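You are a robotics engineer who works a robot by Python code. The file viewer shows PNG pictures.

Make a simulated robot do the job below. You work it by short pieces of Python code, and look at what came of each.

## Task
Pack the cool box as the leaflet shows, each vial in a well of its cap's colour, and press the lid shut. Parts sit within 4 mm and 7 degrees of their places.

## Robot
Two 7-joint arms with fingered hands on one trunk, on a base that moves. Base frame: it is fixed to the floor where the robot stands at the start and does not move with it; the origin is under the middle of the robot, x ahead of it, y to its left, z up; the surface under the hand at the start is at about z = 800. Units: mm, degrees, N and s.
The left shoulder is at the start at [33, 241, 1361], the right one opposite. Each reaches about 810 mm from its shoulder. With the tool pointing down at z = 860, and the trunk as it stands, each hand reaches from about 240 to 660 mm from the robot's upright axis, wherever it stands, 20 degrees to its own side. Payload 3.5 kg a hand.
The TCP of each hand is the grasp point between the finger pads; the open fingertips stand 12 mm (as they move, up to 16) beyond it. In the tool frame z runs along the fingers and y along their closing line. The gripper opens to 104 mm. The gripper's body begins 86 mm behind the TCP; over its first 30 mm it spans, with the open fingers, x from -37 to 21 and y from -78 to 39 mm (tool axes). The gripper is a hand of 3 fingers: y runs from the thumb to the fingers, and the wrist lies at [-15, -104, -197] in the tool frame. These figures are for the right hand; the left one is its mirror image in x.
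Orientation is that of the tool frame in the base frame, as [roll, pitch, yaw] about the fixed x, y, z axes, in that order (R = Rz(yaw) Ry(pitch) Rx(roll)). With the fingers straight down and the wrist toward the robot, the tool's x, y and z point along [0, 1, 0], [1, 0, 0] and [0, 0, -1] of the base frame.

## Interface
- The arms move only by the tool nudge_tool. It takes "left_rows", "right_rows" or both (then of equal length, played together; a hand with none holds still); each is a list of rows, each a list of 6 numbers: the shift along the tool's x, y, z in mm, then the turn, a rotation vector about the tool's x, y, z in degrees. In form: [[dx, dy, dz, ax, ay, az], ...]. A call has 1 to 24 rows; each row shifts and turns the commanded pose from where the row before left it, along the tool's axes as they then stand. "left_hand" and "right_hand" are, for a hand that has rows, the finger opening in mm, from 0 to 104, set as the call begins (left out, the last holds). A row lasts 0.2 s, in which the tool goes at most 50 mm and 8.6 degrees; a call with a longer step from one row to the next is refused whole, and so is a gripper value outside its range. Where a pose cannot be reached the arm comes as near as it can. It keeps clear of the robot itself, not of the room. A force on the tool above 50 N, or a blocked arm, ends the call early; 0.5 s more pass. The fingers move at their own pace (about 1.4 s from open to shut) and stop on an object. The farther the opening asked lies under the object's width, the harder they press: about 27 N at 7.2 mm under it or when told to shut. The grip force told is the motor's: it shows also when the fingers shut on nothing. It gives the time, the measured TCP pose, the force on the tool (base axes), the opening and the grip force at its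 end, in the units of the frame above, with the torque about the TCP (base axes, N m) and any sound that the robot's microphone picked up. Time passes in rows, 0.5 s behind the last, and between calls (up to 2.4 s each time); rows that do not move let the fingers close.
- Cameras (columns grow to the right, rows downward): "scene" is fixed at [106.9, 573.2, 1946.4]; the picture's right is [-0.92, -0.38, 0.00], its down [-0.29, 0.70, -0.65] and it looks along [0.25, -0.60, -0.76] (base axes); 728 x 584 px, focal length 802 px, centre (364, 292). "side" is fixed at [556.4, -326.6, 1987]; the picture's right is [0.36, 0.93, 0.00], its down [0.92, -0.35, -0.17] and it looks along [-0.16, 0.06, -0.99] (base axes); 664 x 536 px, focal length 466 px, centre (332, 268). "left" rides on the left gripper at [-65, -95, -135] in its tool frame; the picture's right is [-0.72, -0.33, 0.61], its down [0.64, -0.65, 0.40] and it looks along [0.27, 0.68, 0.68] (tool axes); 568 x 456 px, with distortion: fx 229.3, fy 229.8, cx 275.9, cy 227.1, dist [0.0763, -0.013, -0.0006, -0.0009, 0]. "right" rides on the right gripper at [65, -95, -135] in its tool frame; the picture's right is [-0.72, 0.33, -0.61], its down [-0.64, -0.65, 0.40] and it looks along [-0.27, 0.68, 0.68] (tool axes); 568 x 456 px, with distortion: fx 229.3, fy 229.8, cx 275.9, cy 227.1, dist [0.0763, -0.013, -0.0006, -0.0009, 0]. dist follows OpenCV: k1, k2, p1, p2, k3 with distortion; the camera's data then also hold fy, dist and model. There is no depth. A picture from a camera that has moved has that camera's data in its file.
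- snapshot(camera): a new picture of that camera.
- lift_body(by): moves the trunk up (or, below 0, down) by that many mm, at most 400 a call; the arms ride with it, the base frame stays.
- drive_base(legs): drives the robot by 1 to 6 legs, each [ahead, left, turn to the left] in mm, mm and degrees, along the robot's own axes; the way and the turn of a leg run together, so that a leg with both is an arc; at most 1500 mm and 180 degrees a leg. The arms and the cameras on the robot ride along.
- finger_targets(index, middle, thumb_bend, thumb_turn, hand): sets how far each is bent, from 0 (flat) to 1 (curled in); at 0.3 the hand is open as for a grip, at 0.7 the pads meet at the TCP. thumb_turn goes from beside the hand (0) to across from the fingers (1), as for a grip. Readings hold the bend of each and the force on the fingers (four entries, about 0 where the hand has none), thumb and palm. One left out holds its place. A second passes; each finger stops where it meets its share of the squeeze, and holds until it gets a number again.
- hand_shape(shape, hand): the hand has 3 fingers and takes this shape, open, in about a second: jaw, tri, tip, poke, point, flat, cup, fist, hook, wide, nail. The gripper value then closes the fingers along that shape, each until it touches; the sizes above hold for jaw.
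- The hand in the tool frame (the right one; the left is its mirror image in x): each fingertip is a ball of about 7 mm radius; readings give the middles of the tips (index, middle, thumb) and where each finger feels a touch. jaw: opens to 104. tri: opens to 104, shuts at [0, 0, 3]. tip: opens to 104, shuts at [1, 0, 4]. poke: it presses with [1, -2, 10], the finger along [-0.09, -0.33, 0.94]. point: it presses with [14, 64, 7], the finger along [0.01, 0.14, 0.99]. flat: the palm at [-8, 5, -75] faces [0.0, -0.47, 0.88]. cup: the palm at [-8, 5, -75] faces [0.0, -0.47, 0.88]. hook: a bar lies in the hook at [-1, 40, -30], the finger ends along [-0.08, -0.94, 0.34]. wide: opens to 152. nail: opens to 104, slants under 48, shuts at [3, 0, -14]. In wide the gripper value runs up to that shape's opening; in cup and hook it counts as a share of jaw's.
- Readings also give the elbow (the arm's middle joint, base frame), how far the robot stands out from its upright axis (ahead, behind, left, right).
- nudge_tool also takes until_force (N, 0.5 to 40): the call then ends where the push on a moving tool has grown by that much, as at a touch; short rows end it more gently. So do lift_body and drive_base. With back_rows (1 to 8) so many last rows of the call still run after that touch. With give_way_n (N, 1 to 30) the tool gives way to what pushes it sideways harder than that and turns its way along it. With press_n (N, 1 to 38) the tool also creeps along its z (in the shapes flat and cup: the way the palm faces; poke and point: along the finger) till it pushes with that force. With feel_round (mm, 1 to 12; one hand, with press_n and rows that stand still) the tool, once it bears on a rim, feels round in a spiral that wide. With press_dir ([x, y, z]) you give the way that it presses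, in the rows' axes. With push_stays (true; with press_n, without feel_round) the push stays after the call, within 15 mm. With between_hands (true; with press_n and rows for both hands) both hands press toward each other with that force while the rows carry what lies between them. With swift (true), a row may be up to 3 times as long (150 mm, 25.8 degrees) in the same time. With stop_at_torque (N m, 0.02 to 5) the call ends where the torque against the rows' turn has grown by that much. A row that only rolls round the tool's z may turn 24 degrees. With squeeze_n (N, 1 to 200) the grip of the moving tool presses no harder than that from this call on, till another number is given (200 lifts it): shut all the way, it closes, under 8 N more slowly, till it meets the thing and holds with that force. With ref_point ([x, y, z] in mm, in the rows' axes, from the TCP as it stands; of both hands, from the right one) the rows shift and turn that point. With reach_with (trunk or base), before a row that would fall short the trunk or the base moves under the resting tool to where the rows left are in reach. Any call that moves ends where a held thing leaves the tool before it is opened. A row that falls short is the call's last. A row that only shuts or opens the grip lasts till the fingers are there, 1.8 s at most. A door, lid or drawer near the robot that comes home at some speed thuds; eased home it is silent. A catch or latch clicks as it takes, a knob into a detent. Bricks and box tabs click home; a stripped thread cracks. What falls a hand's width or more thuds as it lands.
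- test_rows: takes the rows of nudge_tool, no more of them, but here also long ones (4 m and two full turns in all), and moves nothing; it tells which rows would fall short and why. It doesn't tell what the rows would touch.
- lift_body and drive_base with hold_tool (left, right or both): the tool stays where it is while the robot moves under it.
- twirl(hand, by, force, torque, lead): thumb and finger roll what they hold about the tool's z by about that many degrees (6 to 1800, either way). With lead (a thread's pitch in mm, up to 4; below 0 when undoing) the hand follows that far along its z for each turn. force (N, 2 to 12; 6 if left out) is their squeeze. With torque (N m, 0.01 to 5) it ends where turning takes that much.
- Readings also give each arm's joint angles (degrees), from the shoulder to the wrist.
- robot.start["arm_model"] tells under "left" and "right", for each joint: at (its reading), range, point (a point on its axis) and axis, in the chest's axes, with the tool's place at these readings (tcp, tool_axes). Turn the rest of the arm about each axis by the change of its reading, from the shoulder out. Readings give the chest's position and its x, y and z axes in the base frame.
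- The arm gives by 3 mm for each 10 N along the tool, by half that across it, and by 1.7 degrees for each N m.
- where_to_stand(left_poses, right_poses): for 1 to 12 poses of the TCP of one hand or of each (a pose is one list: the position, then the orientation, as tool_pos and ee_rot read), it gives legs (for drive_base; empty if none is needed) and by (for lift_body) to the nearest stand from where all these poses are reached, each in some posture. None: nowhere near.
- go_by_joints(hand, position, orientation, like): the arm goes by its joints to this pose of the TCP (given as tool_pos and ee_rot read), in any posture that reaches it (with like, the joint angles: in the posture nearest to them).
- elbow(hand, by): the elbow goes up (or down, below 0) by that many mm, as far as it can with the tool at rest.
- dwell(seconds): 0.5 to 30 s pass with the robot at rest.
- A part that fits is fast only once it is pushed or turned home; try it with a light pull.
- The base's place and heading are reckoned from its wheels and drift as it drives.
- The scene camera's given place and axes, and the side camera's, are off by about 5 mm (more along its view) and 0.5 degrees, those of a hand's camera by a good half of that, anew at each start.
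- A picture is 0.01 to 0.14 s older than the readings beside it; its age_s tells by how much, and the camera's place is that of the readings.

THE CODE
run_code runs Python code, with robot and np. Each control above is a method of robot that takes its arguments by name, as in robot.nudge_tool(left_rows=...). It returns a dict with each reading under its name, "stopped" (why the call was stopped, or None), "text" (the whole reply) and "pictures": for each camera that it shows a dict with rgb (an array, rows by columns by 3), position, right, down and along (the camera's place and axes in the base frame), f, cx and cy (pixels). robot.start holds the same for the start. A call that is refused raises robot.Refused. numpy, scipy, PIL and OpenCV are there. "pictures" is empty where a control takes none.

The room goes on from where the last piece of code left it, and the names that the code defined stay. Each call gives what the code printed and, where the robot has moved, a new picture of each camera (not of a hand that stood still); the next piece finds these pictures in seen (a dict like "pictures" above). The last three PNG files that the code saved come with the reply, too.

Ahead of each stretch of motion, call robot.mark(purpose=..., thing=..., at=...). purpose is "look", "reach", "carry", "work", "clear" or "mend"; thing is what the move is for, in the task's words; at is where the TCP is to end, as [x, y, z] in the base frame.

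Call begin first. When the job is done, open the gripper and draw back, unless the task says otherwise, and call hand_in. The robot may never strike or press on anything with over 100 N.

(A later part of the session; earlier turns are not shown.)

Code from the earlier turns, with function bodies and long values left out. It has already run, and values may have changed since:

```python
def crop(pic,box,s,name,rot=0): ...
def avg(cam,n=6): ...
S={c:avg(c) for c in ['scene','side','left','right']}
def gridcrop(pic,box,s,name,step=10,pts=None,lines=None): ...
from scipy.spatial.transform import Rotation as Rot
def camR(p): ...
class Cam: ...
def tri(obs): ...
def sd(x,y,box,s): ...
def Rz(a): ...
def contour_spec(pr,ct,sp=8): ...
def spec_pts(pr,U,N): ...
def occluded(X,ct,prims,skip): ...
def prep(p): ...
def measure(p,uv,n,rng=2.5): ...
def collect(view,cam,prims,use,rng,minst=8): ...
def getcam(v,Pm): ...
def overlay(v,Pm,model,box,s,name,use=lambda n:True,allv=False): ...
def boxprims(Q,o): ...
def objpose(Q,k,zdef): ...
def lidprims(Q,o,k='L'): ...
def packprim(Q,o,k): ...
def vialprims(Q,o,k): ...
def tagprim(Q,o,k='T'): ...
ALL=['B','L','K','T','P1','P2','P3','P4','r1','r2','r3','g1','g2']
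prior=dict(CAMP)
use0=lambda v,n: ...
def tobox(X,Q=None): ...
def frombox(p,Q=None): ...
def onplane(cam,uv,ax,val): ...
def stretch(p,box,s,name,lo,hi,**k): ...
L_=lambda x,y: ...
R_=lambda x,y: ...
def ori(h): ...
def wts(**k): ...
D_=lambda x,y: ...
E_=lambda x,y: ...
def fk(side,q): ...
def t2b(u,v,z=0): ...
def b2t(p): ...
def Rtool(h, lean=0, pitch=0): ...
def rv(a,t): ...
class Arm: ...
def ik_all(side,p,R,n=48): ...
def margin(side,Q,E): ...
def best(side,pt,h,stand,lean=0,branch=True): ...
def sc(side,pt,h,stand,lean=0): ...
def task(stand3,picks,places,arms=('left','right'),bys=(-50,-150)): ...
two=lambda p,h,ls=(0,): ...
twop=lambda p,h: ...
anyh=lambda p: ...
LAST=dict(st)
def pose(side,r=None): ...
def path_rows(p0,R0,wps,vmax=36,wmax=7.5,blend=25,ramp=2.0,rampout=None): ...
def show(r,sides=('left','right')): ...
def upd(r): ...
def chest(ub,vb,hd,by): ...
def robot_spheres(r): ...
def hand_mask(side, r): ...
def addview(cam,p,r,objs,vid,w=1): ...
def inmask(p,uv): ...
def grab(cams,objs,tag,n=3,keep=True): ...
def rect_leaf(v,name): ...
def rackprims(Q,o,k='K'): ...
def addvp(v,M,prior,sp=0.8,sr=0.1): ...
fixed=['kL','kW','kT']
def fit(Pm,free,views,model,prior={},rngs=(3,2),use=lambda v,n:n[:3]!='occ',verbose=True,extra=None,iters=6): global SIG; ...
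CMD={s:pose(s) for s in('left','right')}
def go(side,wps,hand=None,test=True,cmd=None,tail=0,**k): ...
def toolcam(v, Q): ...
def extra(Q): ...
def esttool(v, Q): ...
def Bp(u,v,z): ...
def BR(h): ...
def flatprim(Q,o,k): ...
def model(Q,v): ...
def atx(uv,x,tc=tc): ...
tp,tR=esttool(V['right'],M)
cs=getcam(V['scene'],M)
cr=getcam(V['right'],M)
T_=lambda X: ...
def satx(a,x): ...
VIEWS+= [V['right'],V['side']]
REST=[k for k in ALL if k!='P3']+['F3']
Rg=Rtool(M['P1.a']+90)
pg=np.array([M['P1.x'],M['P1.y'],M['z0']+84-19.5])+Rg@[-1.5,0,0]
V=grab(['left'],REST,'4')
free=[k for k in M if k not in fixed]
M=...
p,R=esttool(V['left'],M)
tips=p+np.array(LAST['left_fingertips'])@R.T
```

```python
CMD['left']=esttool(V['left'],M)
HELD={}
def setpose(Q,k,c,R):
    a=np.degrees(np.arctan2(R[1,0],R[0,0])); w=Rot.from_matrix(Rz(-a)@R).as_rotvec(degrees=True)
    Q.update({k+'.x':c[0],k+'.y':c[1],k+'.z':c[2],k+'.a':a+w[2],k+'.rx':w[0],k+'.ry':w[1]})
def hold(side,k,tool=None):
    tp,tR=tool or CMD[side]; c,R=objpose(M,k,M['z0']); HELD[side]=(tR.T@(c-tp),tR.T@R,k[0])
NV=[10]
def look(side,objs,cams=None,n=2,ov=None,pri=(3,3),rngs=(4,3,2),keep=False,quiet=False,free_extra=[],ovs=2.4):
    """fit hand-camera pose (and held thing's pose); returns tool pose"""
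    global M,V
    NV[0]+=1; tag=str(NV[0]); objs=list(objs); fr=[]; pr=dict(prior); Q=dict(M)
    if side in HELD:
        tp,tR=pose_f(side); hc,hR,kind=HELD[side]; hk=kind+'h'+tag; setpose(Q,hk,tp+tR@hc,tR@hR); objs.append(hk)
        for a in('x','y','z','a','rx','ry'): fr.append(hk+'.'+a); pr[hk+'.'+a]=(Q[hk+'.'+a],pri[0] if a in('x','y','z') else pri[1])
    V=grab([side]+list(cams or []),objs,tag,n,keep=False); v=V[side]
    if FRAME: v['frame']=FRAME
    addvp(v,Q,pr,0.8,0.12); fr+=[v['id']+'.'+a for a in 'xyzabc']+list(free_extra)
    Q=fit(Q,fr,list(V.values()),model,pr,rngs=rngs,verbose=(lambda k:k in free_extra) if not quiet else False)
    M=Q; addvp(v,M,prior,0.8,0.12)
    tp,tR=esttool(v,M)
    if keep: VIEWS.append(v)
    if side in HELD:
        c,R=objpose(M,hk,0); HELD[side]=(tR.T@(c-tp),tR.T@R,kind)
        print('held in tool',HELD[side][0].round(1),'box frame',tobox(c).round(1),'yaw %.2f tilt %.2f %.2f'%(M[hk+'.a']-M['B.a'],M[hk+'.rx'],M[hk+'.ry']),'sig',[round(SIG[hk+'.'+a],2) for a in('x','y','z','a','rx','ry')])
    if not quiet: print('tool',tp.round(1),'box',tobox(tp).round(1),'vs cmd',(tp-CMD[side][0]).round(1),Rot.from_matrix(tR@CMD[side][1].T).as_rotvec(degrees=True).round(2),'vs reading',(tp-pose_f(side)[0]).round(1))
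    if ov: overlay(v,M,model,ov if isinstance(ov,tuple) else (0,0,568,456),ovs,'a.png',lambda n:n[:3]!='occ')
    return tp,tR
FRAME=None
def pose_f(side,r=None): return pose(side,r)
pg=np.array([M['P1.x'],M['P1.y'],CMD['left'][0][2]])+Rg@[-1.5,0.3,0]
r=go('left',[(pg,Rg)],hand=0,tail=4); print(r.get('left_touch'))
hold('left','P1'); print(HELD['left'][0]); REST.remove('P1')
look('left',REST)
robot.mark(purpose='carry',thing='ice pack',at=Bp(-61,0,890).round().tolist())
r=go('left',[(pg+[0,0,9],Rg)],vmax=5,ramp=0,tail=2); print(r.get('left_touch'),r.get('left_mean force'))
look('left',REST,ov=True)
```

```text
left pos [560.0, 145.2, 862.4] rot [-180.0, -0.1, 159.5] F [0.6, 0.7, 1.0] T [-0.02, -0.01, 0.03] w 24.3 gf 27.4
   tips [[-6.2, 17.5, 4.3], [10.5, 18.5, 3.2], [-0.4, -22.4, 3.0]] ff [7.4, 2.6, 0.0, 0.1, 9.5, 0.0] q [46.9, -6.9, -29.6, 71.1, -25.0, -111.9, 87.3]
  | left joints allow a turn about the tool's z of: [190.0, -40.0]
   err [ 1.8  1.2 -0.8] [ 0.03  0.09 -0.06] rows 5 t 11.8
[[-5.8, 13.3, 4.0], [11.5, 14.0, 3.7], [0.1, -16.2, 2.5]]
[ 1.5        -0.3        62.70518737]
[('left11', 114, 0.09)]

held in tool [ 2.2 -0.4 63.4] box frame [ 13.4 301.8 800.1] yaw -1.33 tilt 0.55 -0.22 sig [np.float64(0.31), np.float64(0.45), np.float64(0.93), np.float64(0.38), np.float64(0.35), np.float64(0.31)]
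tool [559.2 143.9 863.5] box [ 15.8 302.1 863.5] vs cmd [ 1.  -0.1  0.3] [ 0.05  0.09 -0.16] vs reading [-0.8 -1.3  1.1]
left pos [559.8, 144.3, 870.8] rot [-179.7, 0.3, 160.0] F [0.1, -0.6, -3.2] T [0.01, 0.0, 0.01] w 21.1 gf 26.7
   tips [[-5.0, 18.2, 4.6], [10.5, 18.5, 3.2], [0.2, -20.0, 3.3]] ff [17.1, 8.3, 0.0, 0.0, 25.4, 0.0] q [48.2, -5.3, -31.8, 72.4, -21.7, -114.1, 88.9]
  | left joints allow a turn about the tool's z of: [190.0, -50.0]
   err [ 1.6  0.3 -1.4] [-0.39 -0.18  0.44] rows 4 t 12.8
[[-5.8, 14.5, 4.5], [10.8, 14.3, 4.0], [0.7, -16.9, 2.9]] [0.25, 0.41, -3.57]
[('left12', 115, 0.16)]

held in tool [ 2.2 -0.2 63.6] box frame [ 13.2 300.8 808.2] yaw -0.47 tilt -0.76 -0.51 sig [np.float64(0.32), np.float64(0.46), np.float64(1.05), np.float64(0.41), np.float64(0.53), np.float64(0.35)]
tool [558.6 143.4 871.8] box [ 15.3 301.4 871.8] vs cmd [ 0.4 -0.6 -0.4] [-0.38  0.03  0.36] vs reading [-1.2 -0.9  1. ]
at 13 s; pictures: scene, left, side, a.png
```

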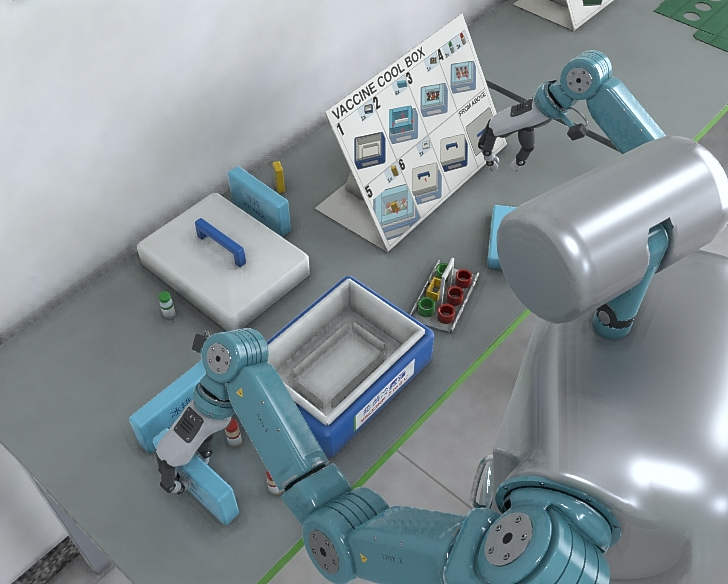

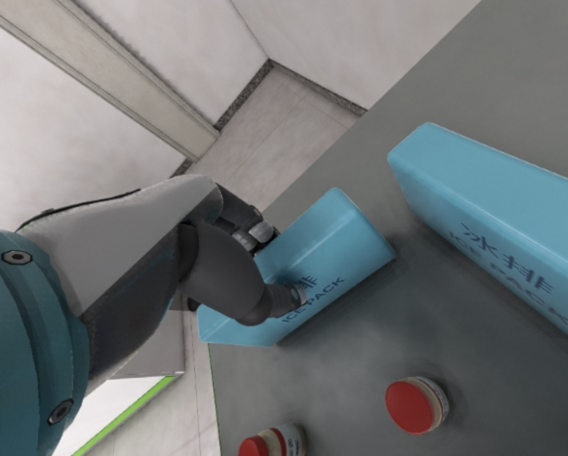

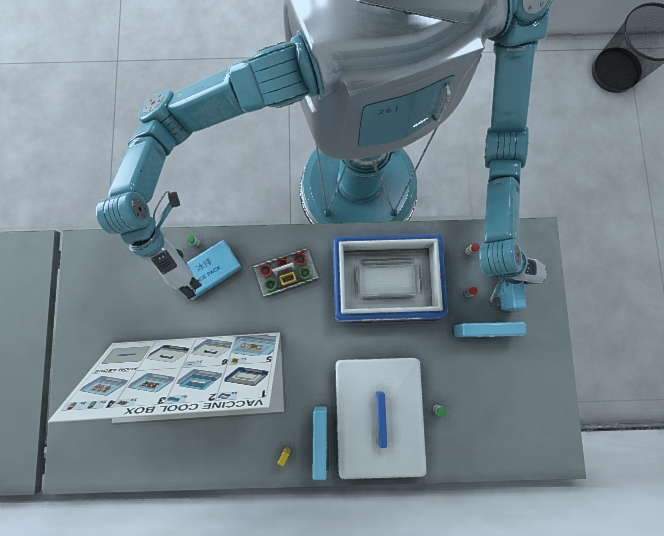

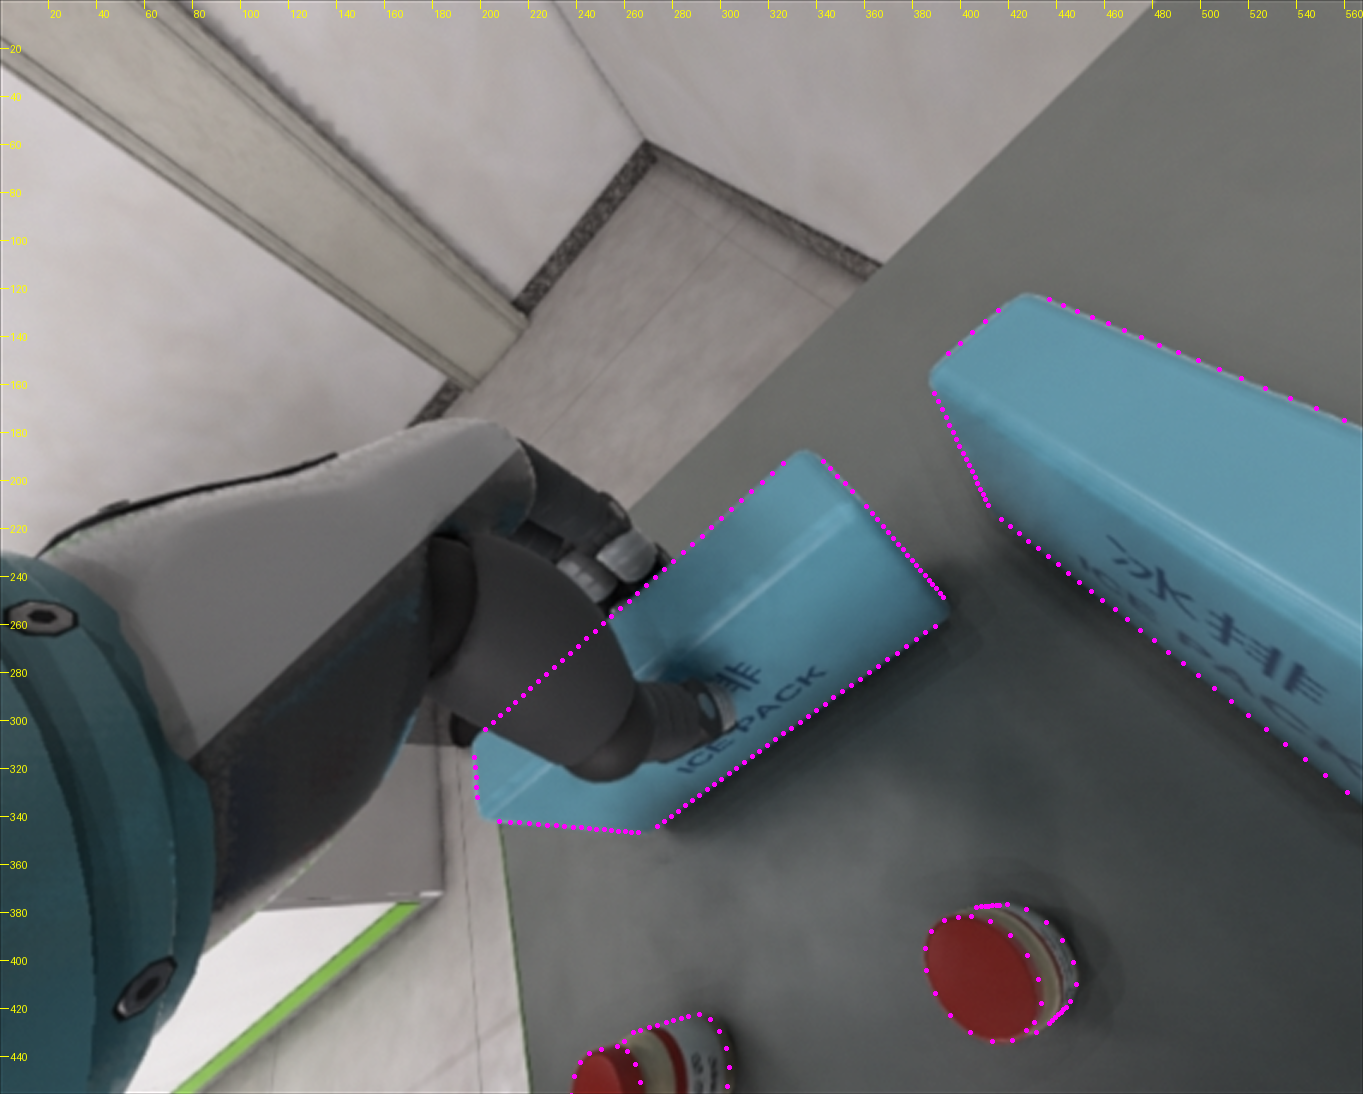

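```python
r=upd(robot.snapshot(camera='left')); print(r.get('clock'),r.get('left_touch'),r.get('left_finger forces'),r.get('left_grip_width'))
look('left',REST)
p0,R0=CMD['left']
Rs=BR(0); ph=Bp(-58,0,903+63.6)+Rs@[-2.2,0.2,0]
wpP1=[(p0+[0,0,45],Rtool(62)),(p0+[-12,-18,105],Rtool(48)),(ph+[0,0,15],Rs),(ph,Rs)]
go('left',wpP1,vmax=26,wmax=6,blend=25,test='only')
```

```text
None None None None
[('left13', 114, 0.13)]

held in tool [ 2.3 -0.2 63.7] box frame [ 13.2 300.8 808.1] yaw -0.39 tilt -0.92 -0.45 sig [np.float64(0.32), np.float64(0.46), np.float64(1.03), np.float64(0.4), np.float64(0.52), np.float64(0.35)]
tool [558.6 143.4 871.8] box [ 15.3 301.4 871.8] vs cmd [ 0.4 -0.6 -0.4] [-0.38  0.02  0.36] vs reading [-1.2 -0.9  1. ]
18 left hand would fall short: row 8, 9, 10, 11 (row 8: the arm would meet the robot's body; short by 20.0 mm and 5.0 degrees; another posture of the arm reaches the last pose; with reach_with the robot looks for a place from which the rows are in reach)
left fingertips at the last pose, as now bent (base frame): [[407.0, -130.0, 963.0], [413.0, -115.0, 963.0], [373.0, -113.0, 964.0]]
at 13 s; pictures: scene, side
```

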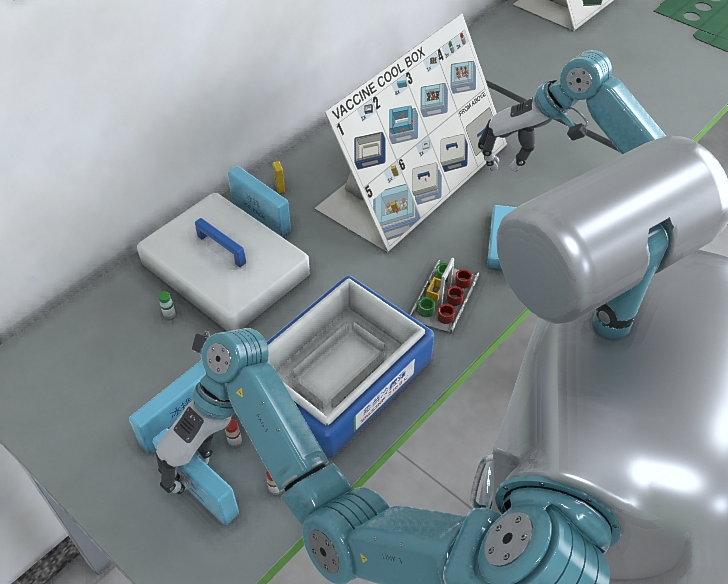

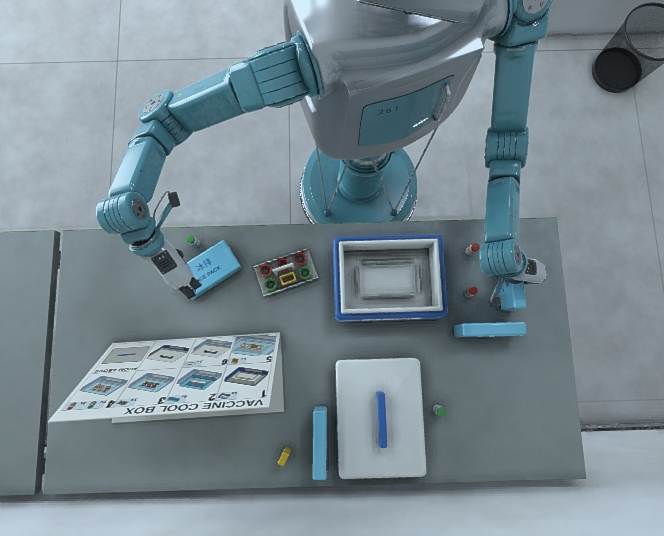

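```python
for wp in ([(p0+[0,0,45],Rtool(45)),(p0+[-12,-18,105],Rtool(15)),(ph+[30,100,15],Rs),(ph+[0,0,15],Rs),(ph,Rs)],
           [(p0+[0,0,45],Rtool(45)),(p0+[-5,-10,105],Rtool(5)),(ph+[80,150,15],Rtool(-25)),(ph+[0,0,15],Rs),(ph,Rs)]):
    go('left',wp,vmax=26,wmax=6,blend=25,test='only')
def postures(side,p,R,n=72):
    Rc_=np.array(LAST['chest axes']).T; pc_=np.array(LAST['chest position'])
    Q,E,L=ik_all(side,Rc_.T@(p-pc_),Rc_.T@R,n); m=margin(side,Q,E)
    for q,e,mm in zip(Q,E,m):
        if mm>-3 and q[5]<0: print(q.round(),(pc_+Rc_@e).round(),round(mm))
postures('left',p0,R0,24); print(LAST['left_elbow']); postures('left',ph,Rs,24)
```

```text
23 every row is in reach
left fingertips at the last pose, as now bent (base frame): [[407.0, -130.0, 963.0], [413.0, -115.0, 963.0], [373.0, -113.0, 964.0]]
25 every row is in reach
left fingertips at the last pose, as now bent (base frame): [[407.0, -130.0, 963.0], [413.0, -115.0, 963.0], [373.0, -113.0, 964.0]]
[  42.  -23.   -6.   73.  -54. -102.   71.] [246. 119. 998.] 0
[  44.  -15.  -18.   73.  -40. -109.   78.] [259. 155. 992.] 6
[  47.   -7.  -29.   73.  -26. -114.   86.] [275. 190. 997.] 1
[  52.    0.  -41.   73.  -10. -116.   96.] [ 293.  222. 1010.] -1
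[  58.    6.  -54.   73.    7. -117.  106.] [ 312.  248. 1032.] -2
[  66.   10.  -67.   73.   23. -114.  116.] [ 329.  267. 1062.] 1
[  74.   12.  -81.   73.   38. -109.  125.] [ 344.  277. 1096.] 6
[  83.   13.  -96.   73.   52. -103.  132.] [ 356.  278. 1133.] 12
[  92.   11. -110.   73.   64.  -95.  136.] [ 364.  270. 1170.] 20
[  99.    7. -123.   73.   76.  -86.  140.] [ 368.  253. 1205.] 24
[ 106.    1. -136.   73.   88.  -77.  141.] [ 367.  228. 1235.] 11
[ 111.   -5. -148.   73.  100.  -68.  140.] [ 361.  197. 1258.] -1
[279.1, 197.7, 1001.8]
[  40.  -17.  -56.  107.   -6. -110.   38.] [231. 130. 981.] 5
[  50.  -11.  -63.  107.    7. -110.   51.] [ 274.  158. 1005.] 5
[  61.   -6.  -71.  107.   20. -107.   64.] [ 311.  180. 1042.] 8
[  72.   -3.  -79.  107.   31. -102.   76.] [ 339.  195. 1088.] 13
[ 84.  -2. -88. 107.  41. -94.  86.] [ 358.  201. 1141.] 21
[ 95.  -3. -97. 107.  49. -86.  95.] [ 365.  198. 1197.] 20
[ 107.   -5. -106.  107.   56.  -76.  102.] [ 360.  187. 1252.] 18
[ 118.   -9. -114.  107.   62.  -65.  109.] [ 344.  167. 1302.] 14
[ 128.  -14. -122.  107.   67.  -54.  115.] [ 318.  142. 1345.] 9
[ 138.  -21. -128.  107.   72.  -42.  121.] [ 282.  111. 1376.] 2
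at 13 s; pictures: scene, side
```

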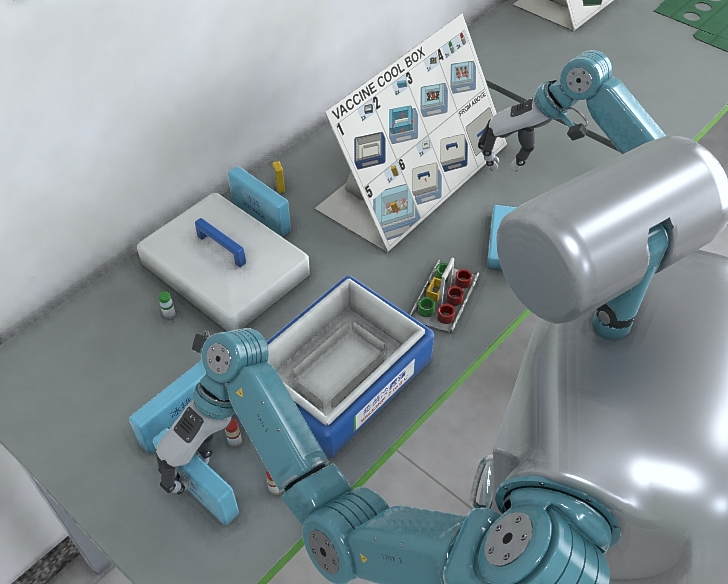

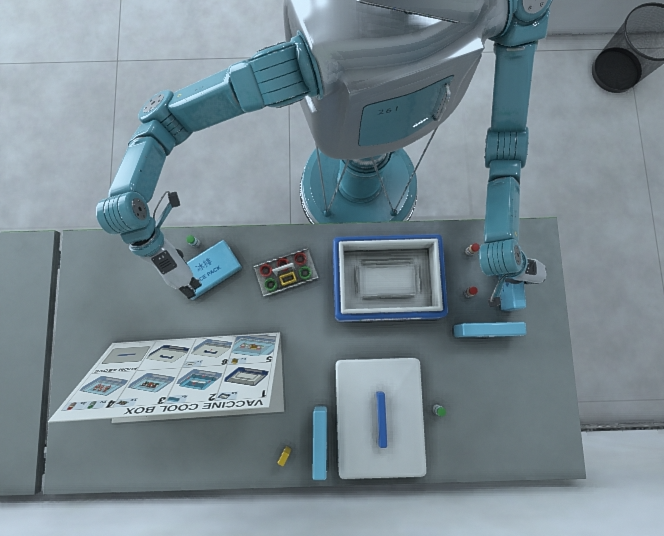

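```python
r=go('left',[(p0+[0,0,10],Rtool(30))],vmax=20,wmax=6,tail=2); print(r.get('left_touch'),r.get('left_mean force'))
look('left',REST,ov=True)
```

```text
left pos [557.7, 144.1, 882.2] rot [-180.0, 0.0, 120.2] F [0.3, 0.1, -3.9] T [0.0, 0.02, -0.03] w 21.1 gf 27.5
   tips [[-5.0, 18.2, 4.6], [10.5, 18.5, 3.2], [0.2, -20.0, 3.3]] ff [17.1, 8.2, 0.0, 0.0, 25.3, 0.1] q [43.8, 10.3, -39.1, 93.9, -3.6, -101.2, 62.6]
  | left joints allow a turn about the tool's z of: [150.0, -90.0]
   err [-0.5  0.1 -0. ] [-0.   0.   0.2] rows 11 t 15.1
[[-4.5, 14.7, 3.0], [10.0, 13.5, 4.1], [0.3, -15.7, 2.7]] [0.14, -0.21, -3.45]
[('left14', 119, 0.11)]

held in tool [ 2.1 -0.3 63.6] box frame [ 12.3 302.9 819.2] yaw -40.20 tilt -0.43 -0.31 sig [np.float64(0.4), np.float64(0.4), np.float64(1.11), np.float64(0.41), np.float64(0.58), np.float64(0.35)]
tool [557.5 144.1 882.8] box [ 14.1 301.8 882.8] vs cmd [-0.7  0.1  0.6] [-0.01  0.02  0.11] vs reading [-0.2  0.   0.6]
at 15 s; pictures: scene, left, side, a.png
```

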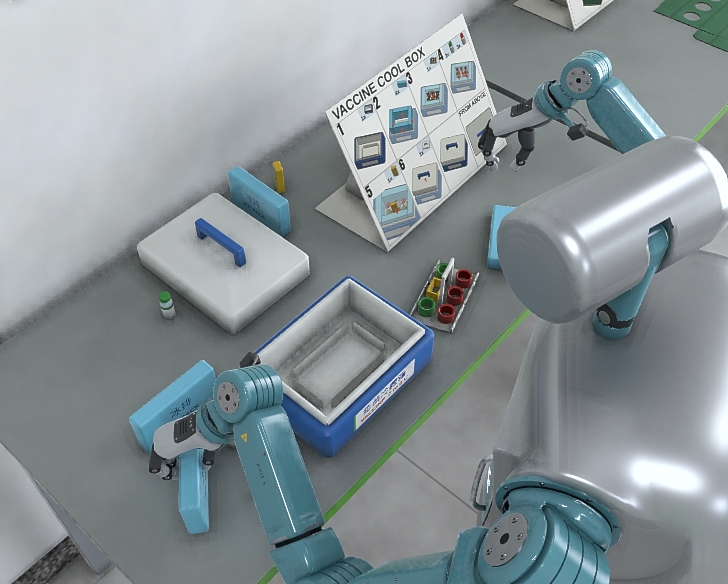

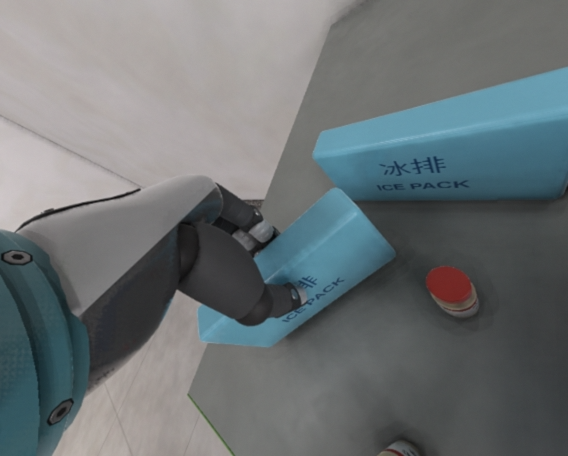

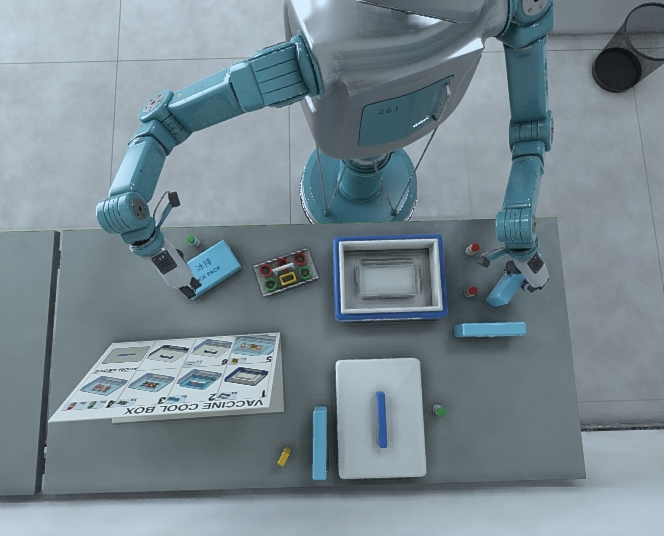

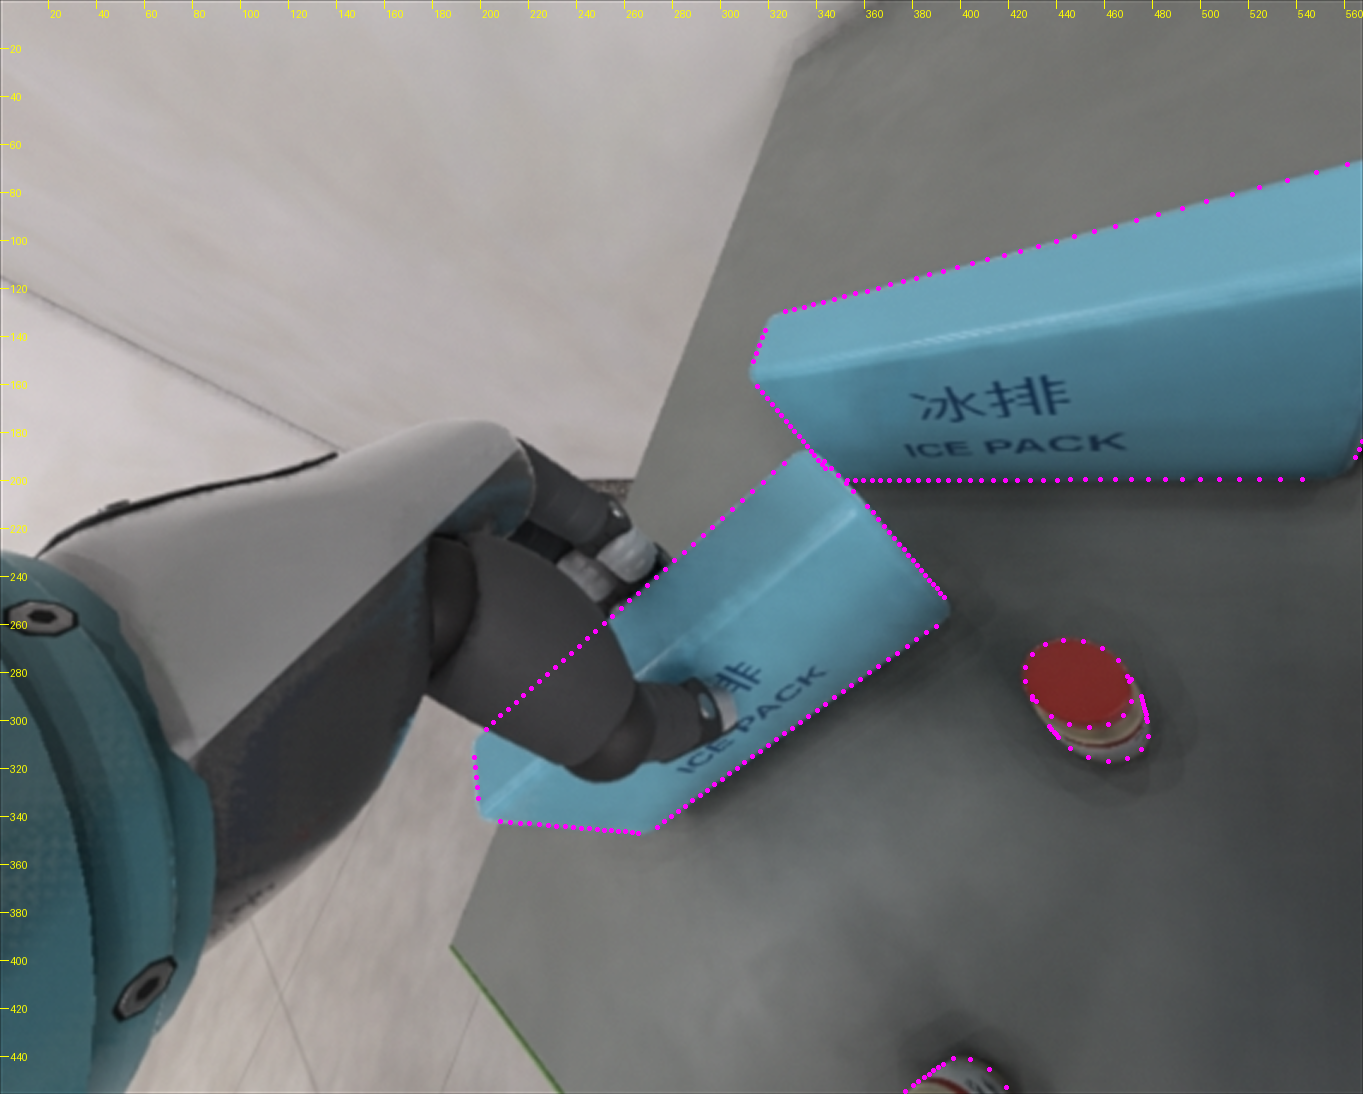

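```python
p0,R0=CMD['left']
wp=[(p0+[0,0,50],Rtool(15)),(p0+[-8,-14,92],Rtool(0)),(ph+[30,100,10],Rs),(ph+[0,0,6],Rs),(ph,Rs)]
r=go('left',wp,vmax=24,wmax=6,blend=30,ramp=3); print(r.get('left_touch'))
look('left',REST,cams=['side','scene'],ov=True,keep=True)
```

```text
left pos [391.8, -119.8, 968.0] rot [-180.0, 0.2, 71.4] F [-0.2, -1.1, -3.6] T [0.01, 0.0, -0.01] w 21.1 gf 26.7
   tips [[-5.0, 18.2, 4.6], [10.5, 18.9, 4.4], [0.2, -20.0, 3.3]] ff [17.1, 8.2, 0.0, 0.0, 25.3, 0.0] q [74.3, -2.8, -80.6, 107.0, 33.1, -100.5, 77.6]
  | left joints allow a turn about the tool's z of: [160.0, -60.0]
   err [ 1.6 -0.2  1.4] [-0.19  0.06  0.49] rows 21 t 19.8
[[-4.4, 13.3, 4.0], [9.9, 13.7, 3.6], [0.2, -16.2, 3.0]]
[('left15', 480, 0.17), ('side15', 784, 0.18), ('scene15', 383, 0.13)]

held in tool [ 1.1 -0.2 63.9] box frame [-5.760e+01  7.000e-01  9.046e+02] yaw -89.17 tilt -0.25 -1.05 sig [np.float64(0.35), np.float64(0.37), np.float64(0.59), np.float64(0.24), np.float64(0.35), np.float64(0.33)]
tool [ 391.3 -118.   968.6] box [-5.730e+01 -3.000e-01  9.686e+02] vs cmd [1.1 1.6 2. ] [-0.03  0.11  0.2 ] vs reading [-0.5  1.8  0.6]
at 20 s; pictures: scene, left, side, a.png
```

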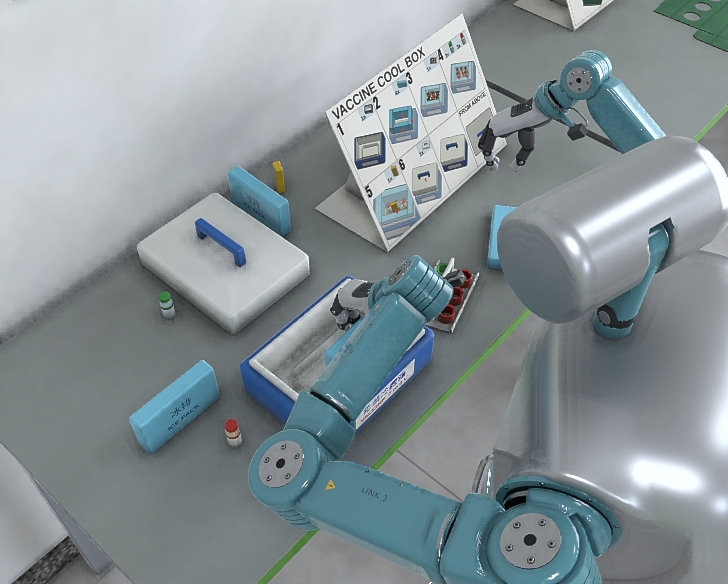

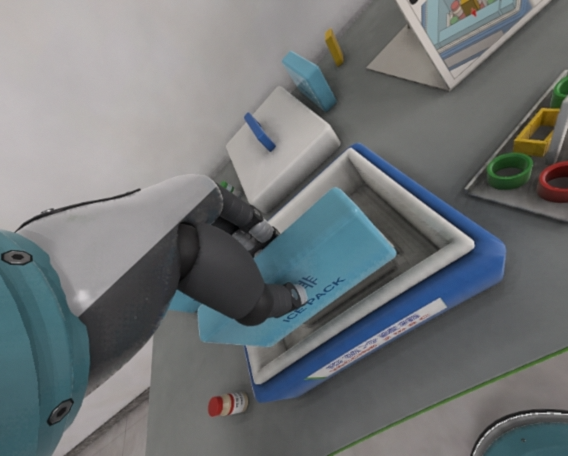

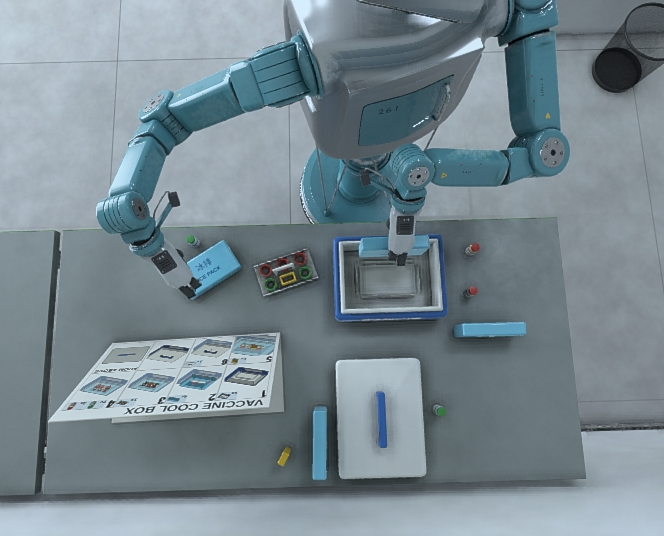

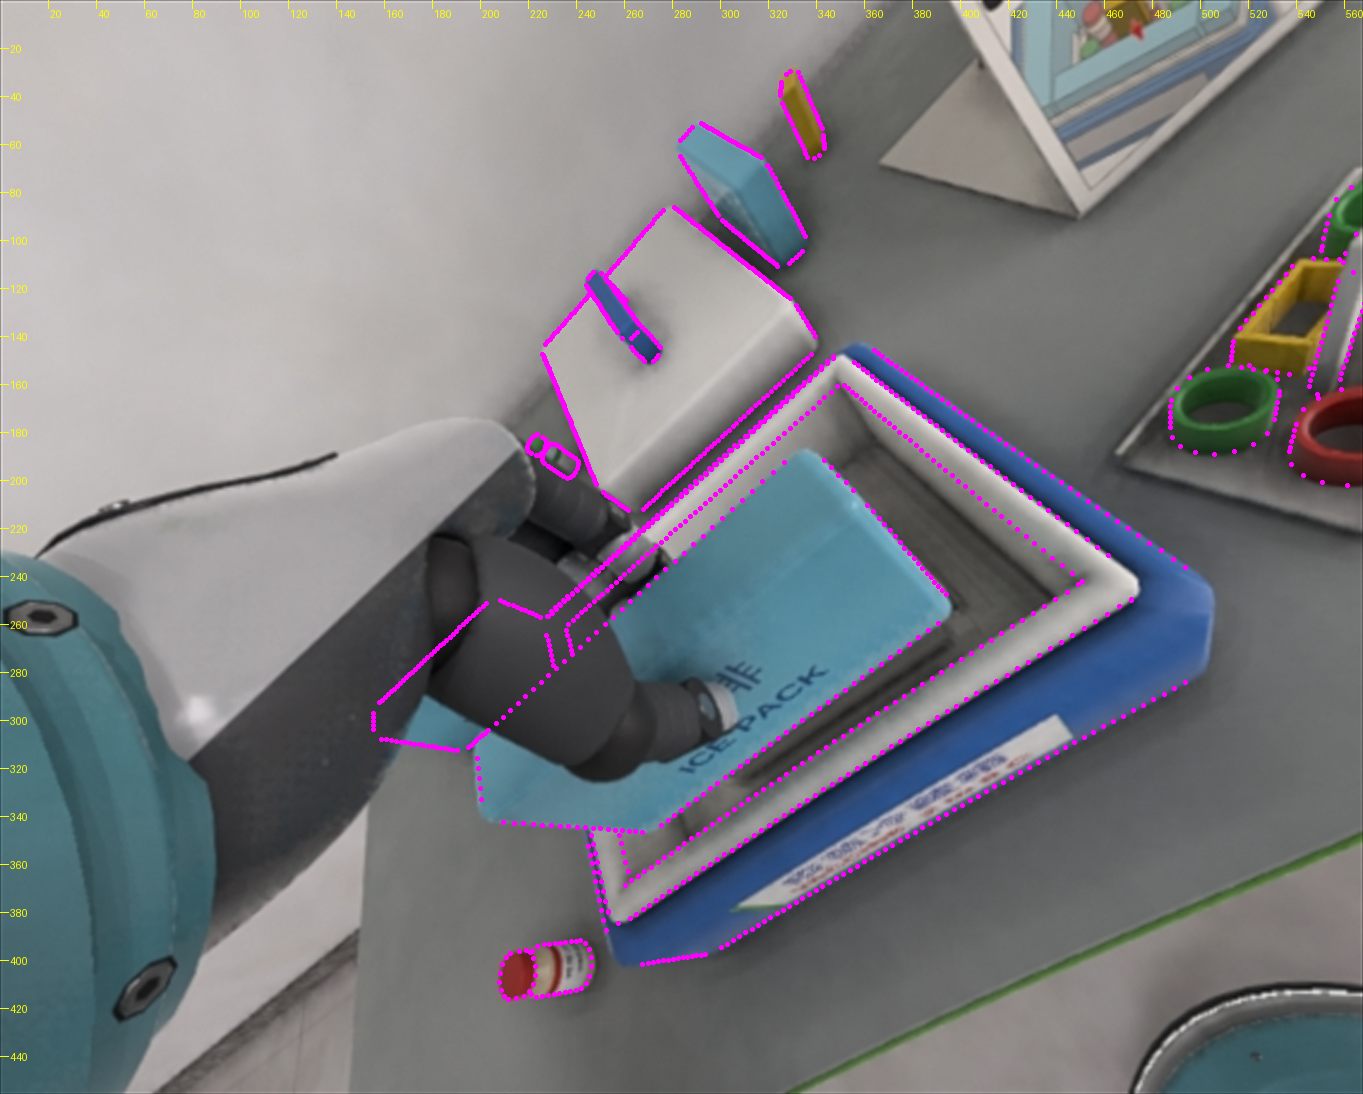

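```python
def refit(show=lambda k:k[:5] in('left.',) or k[:6]=='right.' or k in('z0','pH','B.x','B.y','B.a','rH','rW','rL','rt')):
    global M
    ids=[v['id'] for v in VIEWS]; objs=set(sum([list(v.get('objs',ALL)) for v in VIEWS],[]))
    fr=[k for k in M if k not in fixed and (('.' not in k) or k.split('.')[0] in ids or k.split('.')[0] in objs or k.split('.')[0] in('left','right','scene','side') or k[0]=='W')]
    M=fit(M,fr,VIEWS,model,prior,rngs=(2.5,2),extra=extra,verbose=show)
VIEWS.append(V['side'])
refit()
def sync(side,hk=None):
    v=V[side]; tp,tR=esttool(v,M); CMD[side]=(tp,tR)
    hk=[o for o in v['objs'] if o[1:2]=='h']
    if hk and side in HELD:
        c,R=objpose(M,hk[0],0); HELD[side]=(tR.T@(c-tp),tR.T@R,HELD[side][2]); print('held',HELD[side][0].round(1),'box',tobox(c).round(1),'yaw %.2f tilt %.2f %.2f'%(M[hk[0]+'.a']-M['B.a'],M[hk[0]+'.rx'],M[hk[0]+'.ry']))
def toolfor(side,c,R):
    hc,hR,_=HELD[side]; tR=R@hR.T; return (np.array(c)-tR@hc,tR)
sync('left')
Ro=Rz(M['B.a']-90)
wp=[toolfor('left',Bp(-58.5,0,885),Ro),toolfor('left',Bp(-61.2,0,856),Ro),toolfor('left',Bp(-61.2,0,835),Ro)]
print([tobox(w[0]).round(1) for w in wp],M['z0']+M['rH'])
r=go('left',wp,vmax=8,wmax=1,blend=5,ramp=1,until_force=5,tail=2); print(r.get('left_touch'),r.get('left_mean force'))
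look('left',REST,cams=['side'],ov=True)
```

```text
[('scene0', 724, 0.14), ('side0', 880, 0.15), ('left0', 438, 0.1), ('right0', 492, 0.16), ('left1', 341, 0.12), ('right1', 317, 0.15), ('scene1', 640, 0.13), ('right2', 183, 0.1), ('right3', 424, 0.16), ('side3', 831, 0.17), ('left4', 109, 0.18), ('left15', 466, 0.14), ('side15', 785, 0.17)]
left.x -0.52±0.62; left.y -1.73±0.53; left.z -3.45±0.82; left.a -0.22±0.08; left.b -0.05±0.08; left.c -0.08±0.08; right.x -0.96±0.56; right.y -1.30±0.53; right.z 2.38±1.10; right.a -0.07±0.07; right.b 0.08±0.07; right.c -0.17±0.08; z0 800.18±1.00; pH 84.53±0.30; B.x 445.23±0.65; B.y -136.52±0.49; B.a -19.04±0.09; rW 173.61±0.43; rL 239.94±0.48; rH 87.36±0.55; rt 9.56±0.25
held [ 1.3 -0.2 63.8] box [-5.760e+01  7.000e-01  9.044e+02] yaw -89.22 tilt -0.19 -1.18
[array([-58.4,  -2.5, 948.8]), array([-61.1,  -2.5, 919.8]), array([-61.1,  -2.5, 898.8])] 887.5449264067088
STOPPED stopped in row 11 (left hand): the force on the tool changed by as much as was asked; the commanded pose now lies on the row's line, as far along as the tool got
left pos [386.4, -120.7, 902.1] rot [179.7, -1.2, 70.3] F [-1.5, 0.1, -2.0] T [-0.01, 0.06, -0.05] w 21.1 gf 26.4
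   tips [[-5.0, 18.2, 4.6], [10.5, 18.9, 4.4], [0.2, -20.0, 3.3]] ff [17.2, 8.3, 0.0, 0.1, 26.8, 0.1] q [70.9, -2.0, -89.6, 103.5, 27.5, -93.0, 80.3]
  | left joints allow a turn about the tool's z of: [150.0, -60.0]
  | stopped in row 11 (left hand): the force on the tool changed by as much as was asked; the commanded pose now lies on the row's line, as far along as the tool got
   err [-0.2 -1.7  3.3] [ 0.03 -0.19 -0.05] rows 12 t 23.5
[[-5.2, 13.8, 3.9], [10.4, 13.4, 3.9], [0.0, -16.1, 3.2]] None
[('left16', 396, 0.16), ('side16', 788, 0.15)]

held in tool [ 1.5  0.4 62.5] box frame [-5.90e+01 -5.00e-01  8.39e+02] yaw -90.66 tilt 1.06 0.26 sig [np.float64(0.96), np.float64(0.7), np.float64(1.28), np.float64(0.5), np.float64(1.32), np.float64(0.52)]
tool [ 387.7 -120.2  901.4] box [-59.7  -3.4 901.4] vs cmd [ 1.3  0.5 -0.7] [ 0.07  0.05 -0.17] vs reading [ 1.3  0.5 -0.7]
at 23 s; pictures: scene, left, side, a.png
```

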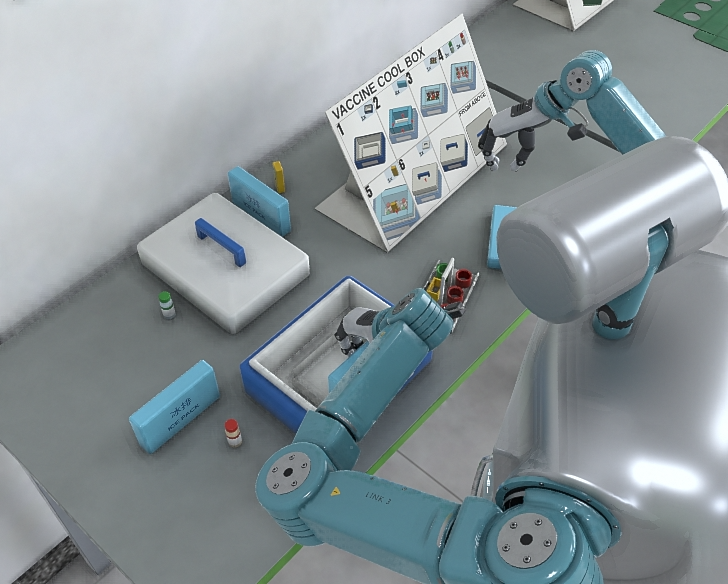

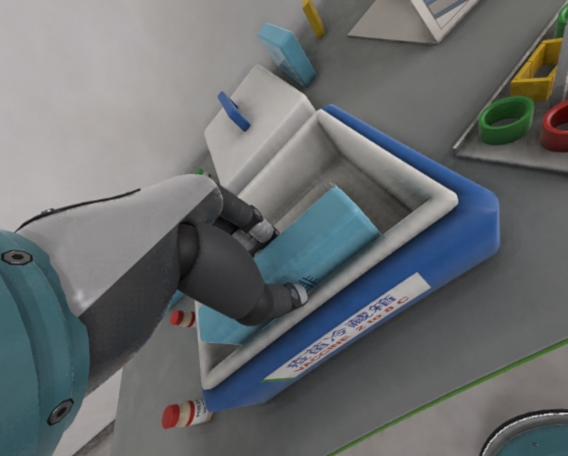

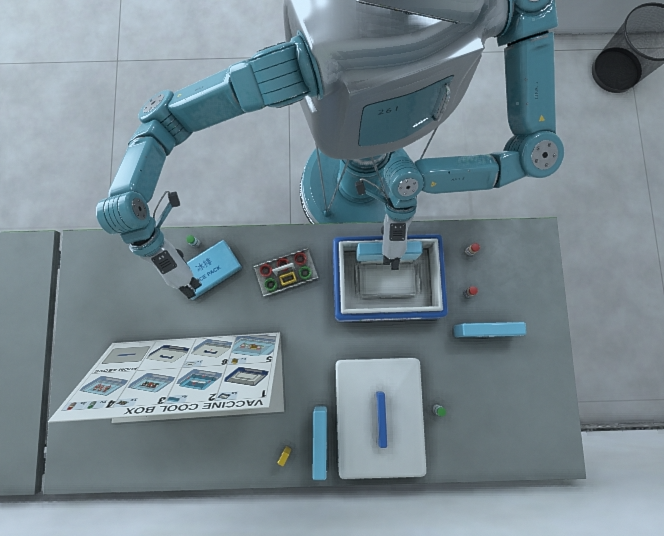

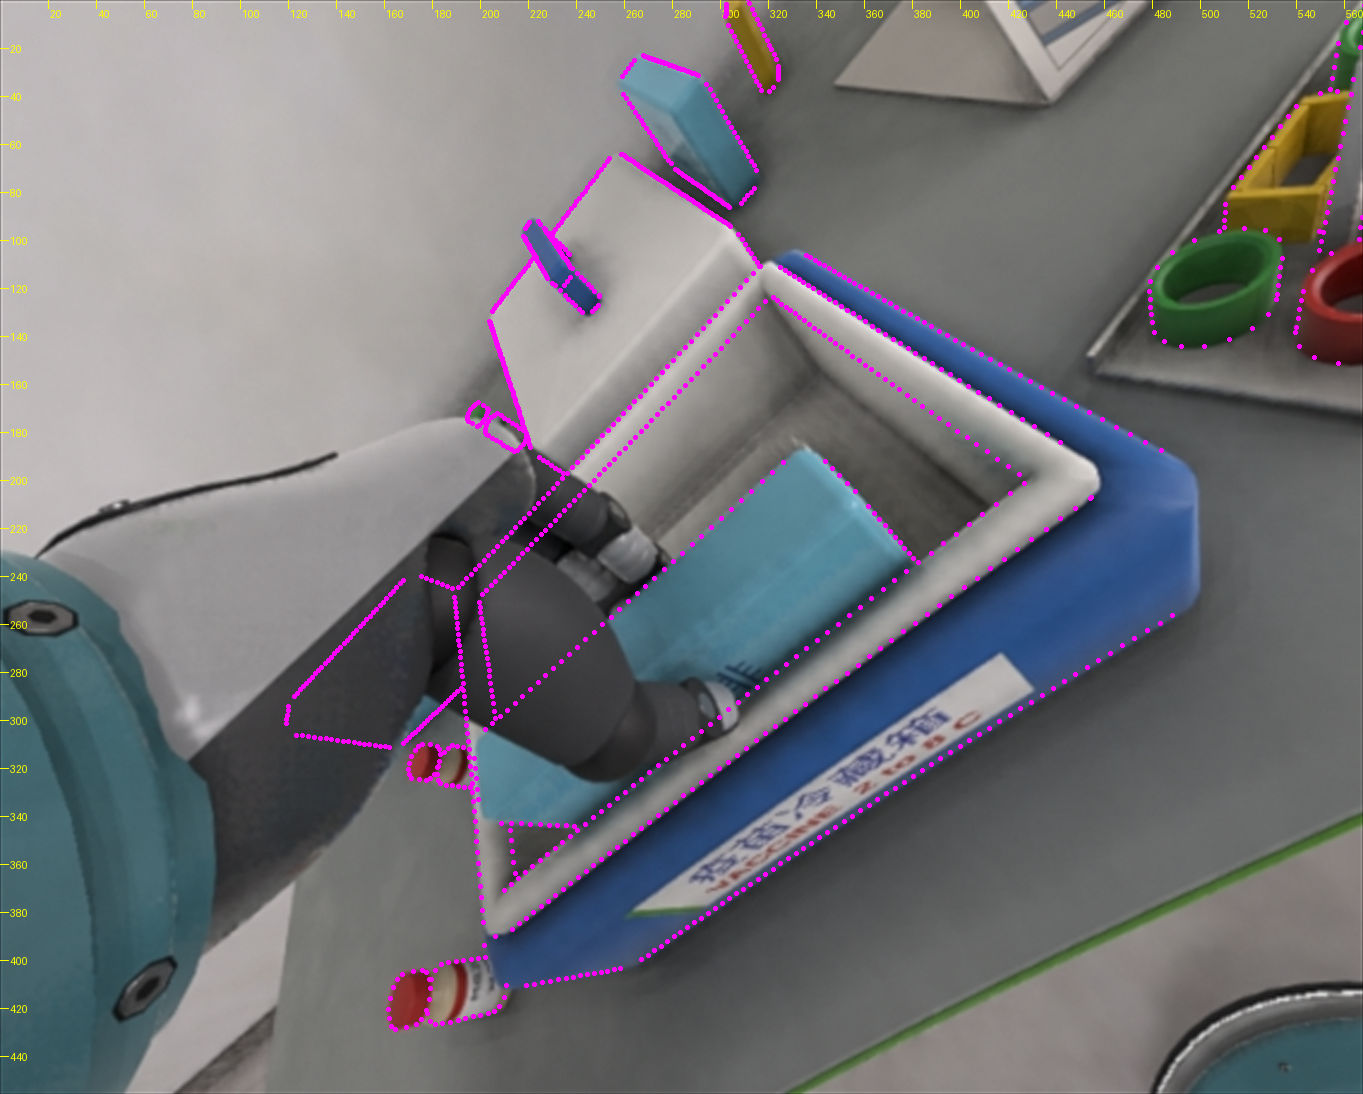

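```python
tp,tR=esttool(V['left'],M); CMD['left']=(tp,tR)
du=Rz(M['B.a'])@[-1.7,0.4,0]
R1=Rz(0.25)@tR
r=go('left',[(tp+du,R1),(tp+du+[0,0,-3.5],R1)],vmax=2,wmax=1,blend=0,ramp=0,until_force=5,tail=2); print(r.get('left_touch'),r.get('left_mean force'))
look('left',REST,cams=['side'],ov=(180,150,480,400),ovs=4)
```

```text
STOPPED stopped in row 4 (left hand): the force on the tool changed by as much as was asked; the commanded pose now lies on the row's line, as far along as the tool got
left pos [388.0, -119.2, 901.0] rot [179.7, -1.2, 70.3] F [-1.1, -0.7, -2.5] T [-0.04, 0.05, -0.02] w 21.1 gf 26.6
   tips [[-5.0, 18.2, 4.6], [10.5, 18.9, 4.4], [0.2, -20.0, 3.3]] ff [17.3, 8.3, 0.0, 0.0, 26.9, 0.1] q [70.8, -1.9, -89.6, 103.8, 27.4, -93.2, 80.4]
  | left joints allow a turn about the tool's z of: [150.0, -60.0]
  | stopped in row 4 (left hand): the force on the tool changed by as much as was asked; the commanded pose now lies on the row's line, as far along as the tool got
   err [1.8 0.1 3.1] [-0.07 -0.05 -0.08] rows 5 t 24.8
[[-5.6, 13.8, 4.2], [9.9, 14.1, 3.8], [-1.3, -15.9, 3.1]] None
[('left17', 393, 0.14), ('side17', 785, 0.16)]

held in tool [ 1.6  0.6 61.2] box frame [-6.010e+01 -3.000e-01  8.404e+02] yaw -90.55 tilt 1.83 0.29 sig [np.float64(1.05), np.float64(0.71), np.float64(0.85), np.float64(0.4), np.float64(1.14), np.float64(0.5)]
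tool [ 386.6 -119.6  901.5] box [-61.   -3.2 901.5] vs cmd [-1.4 -0.4  0.5] [ 0.08  0.08 -0.16] vs reading [-1.4 -0.4  0.5]
at 25 s; pictures: scene, side, a.png
```

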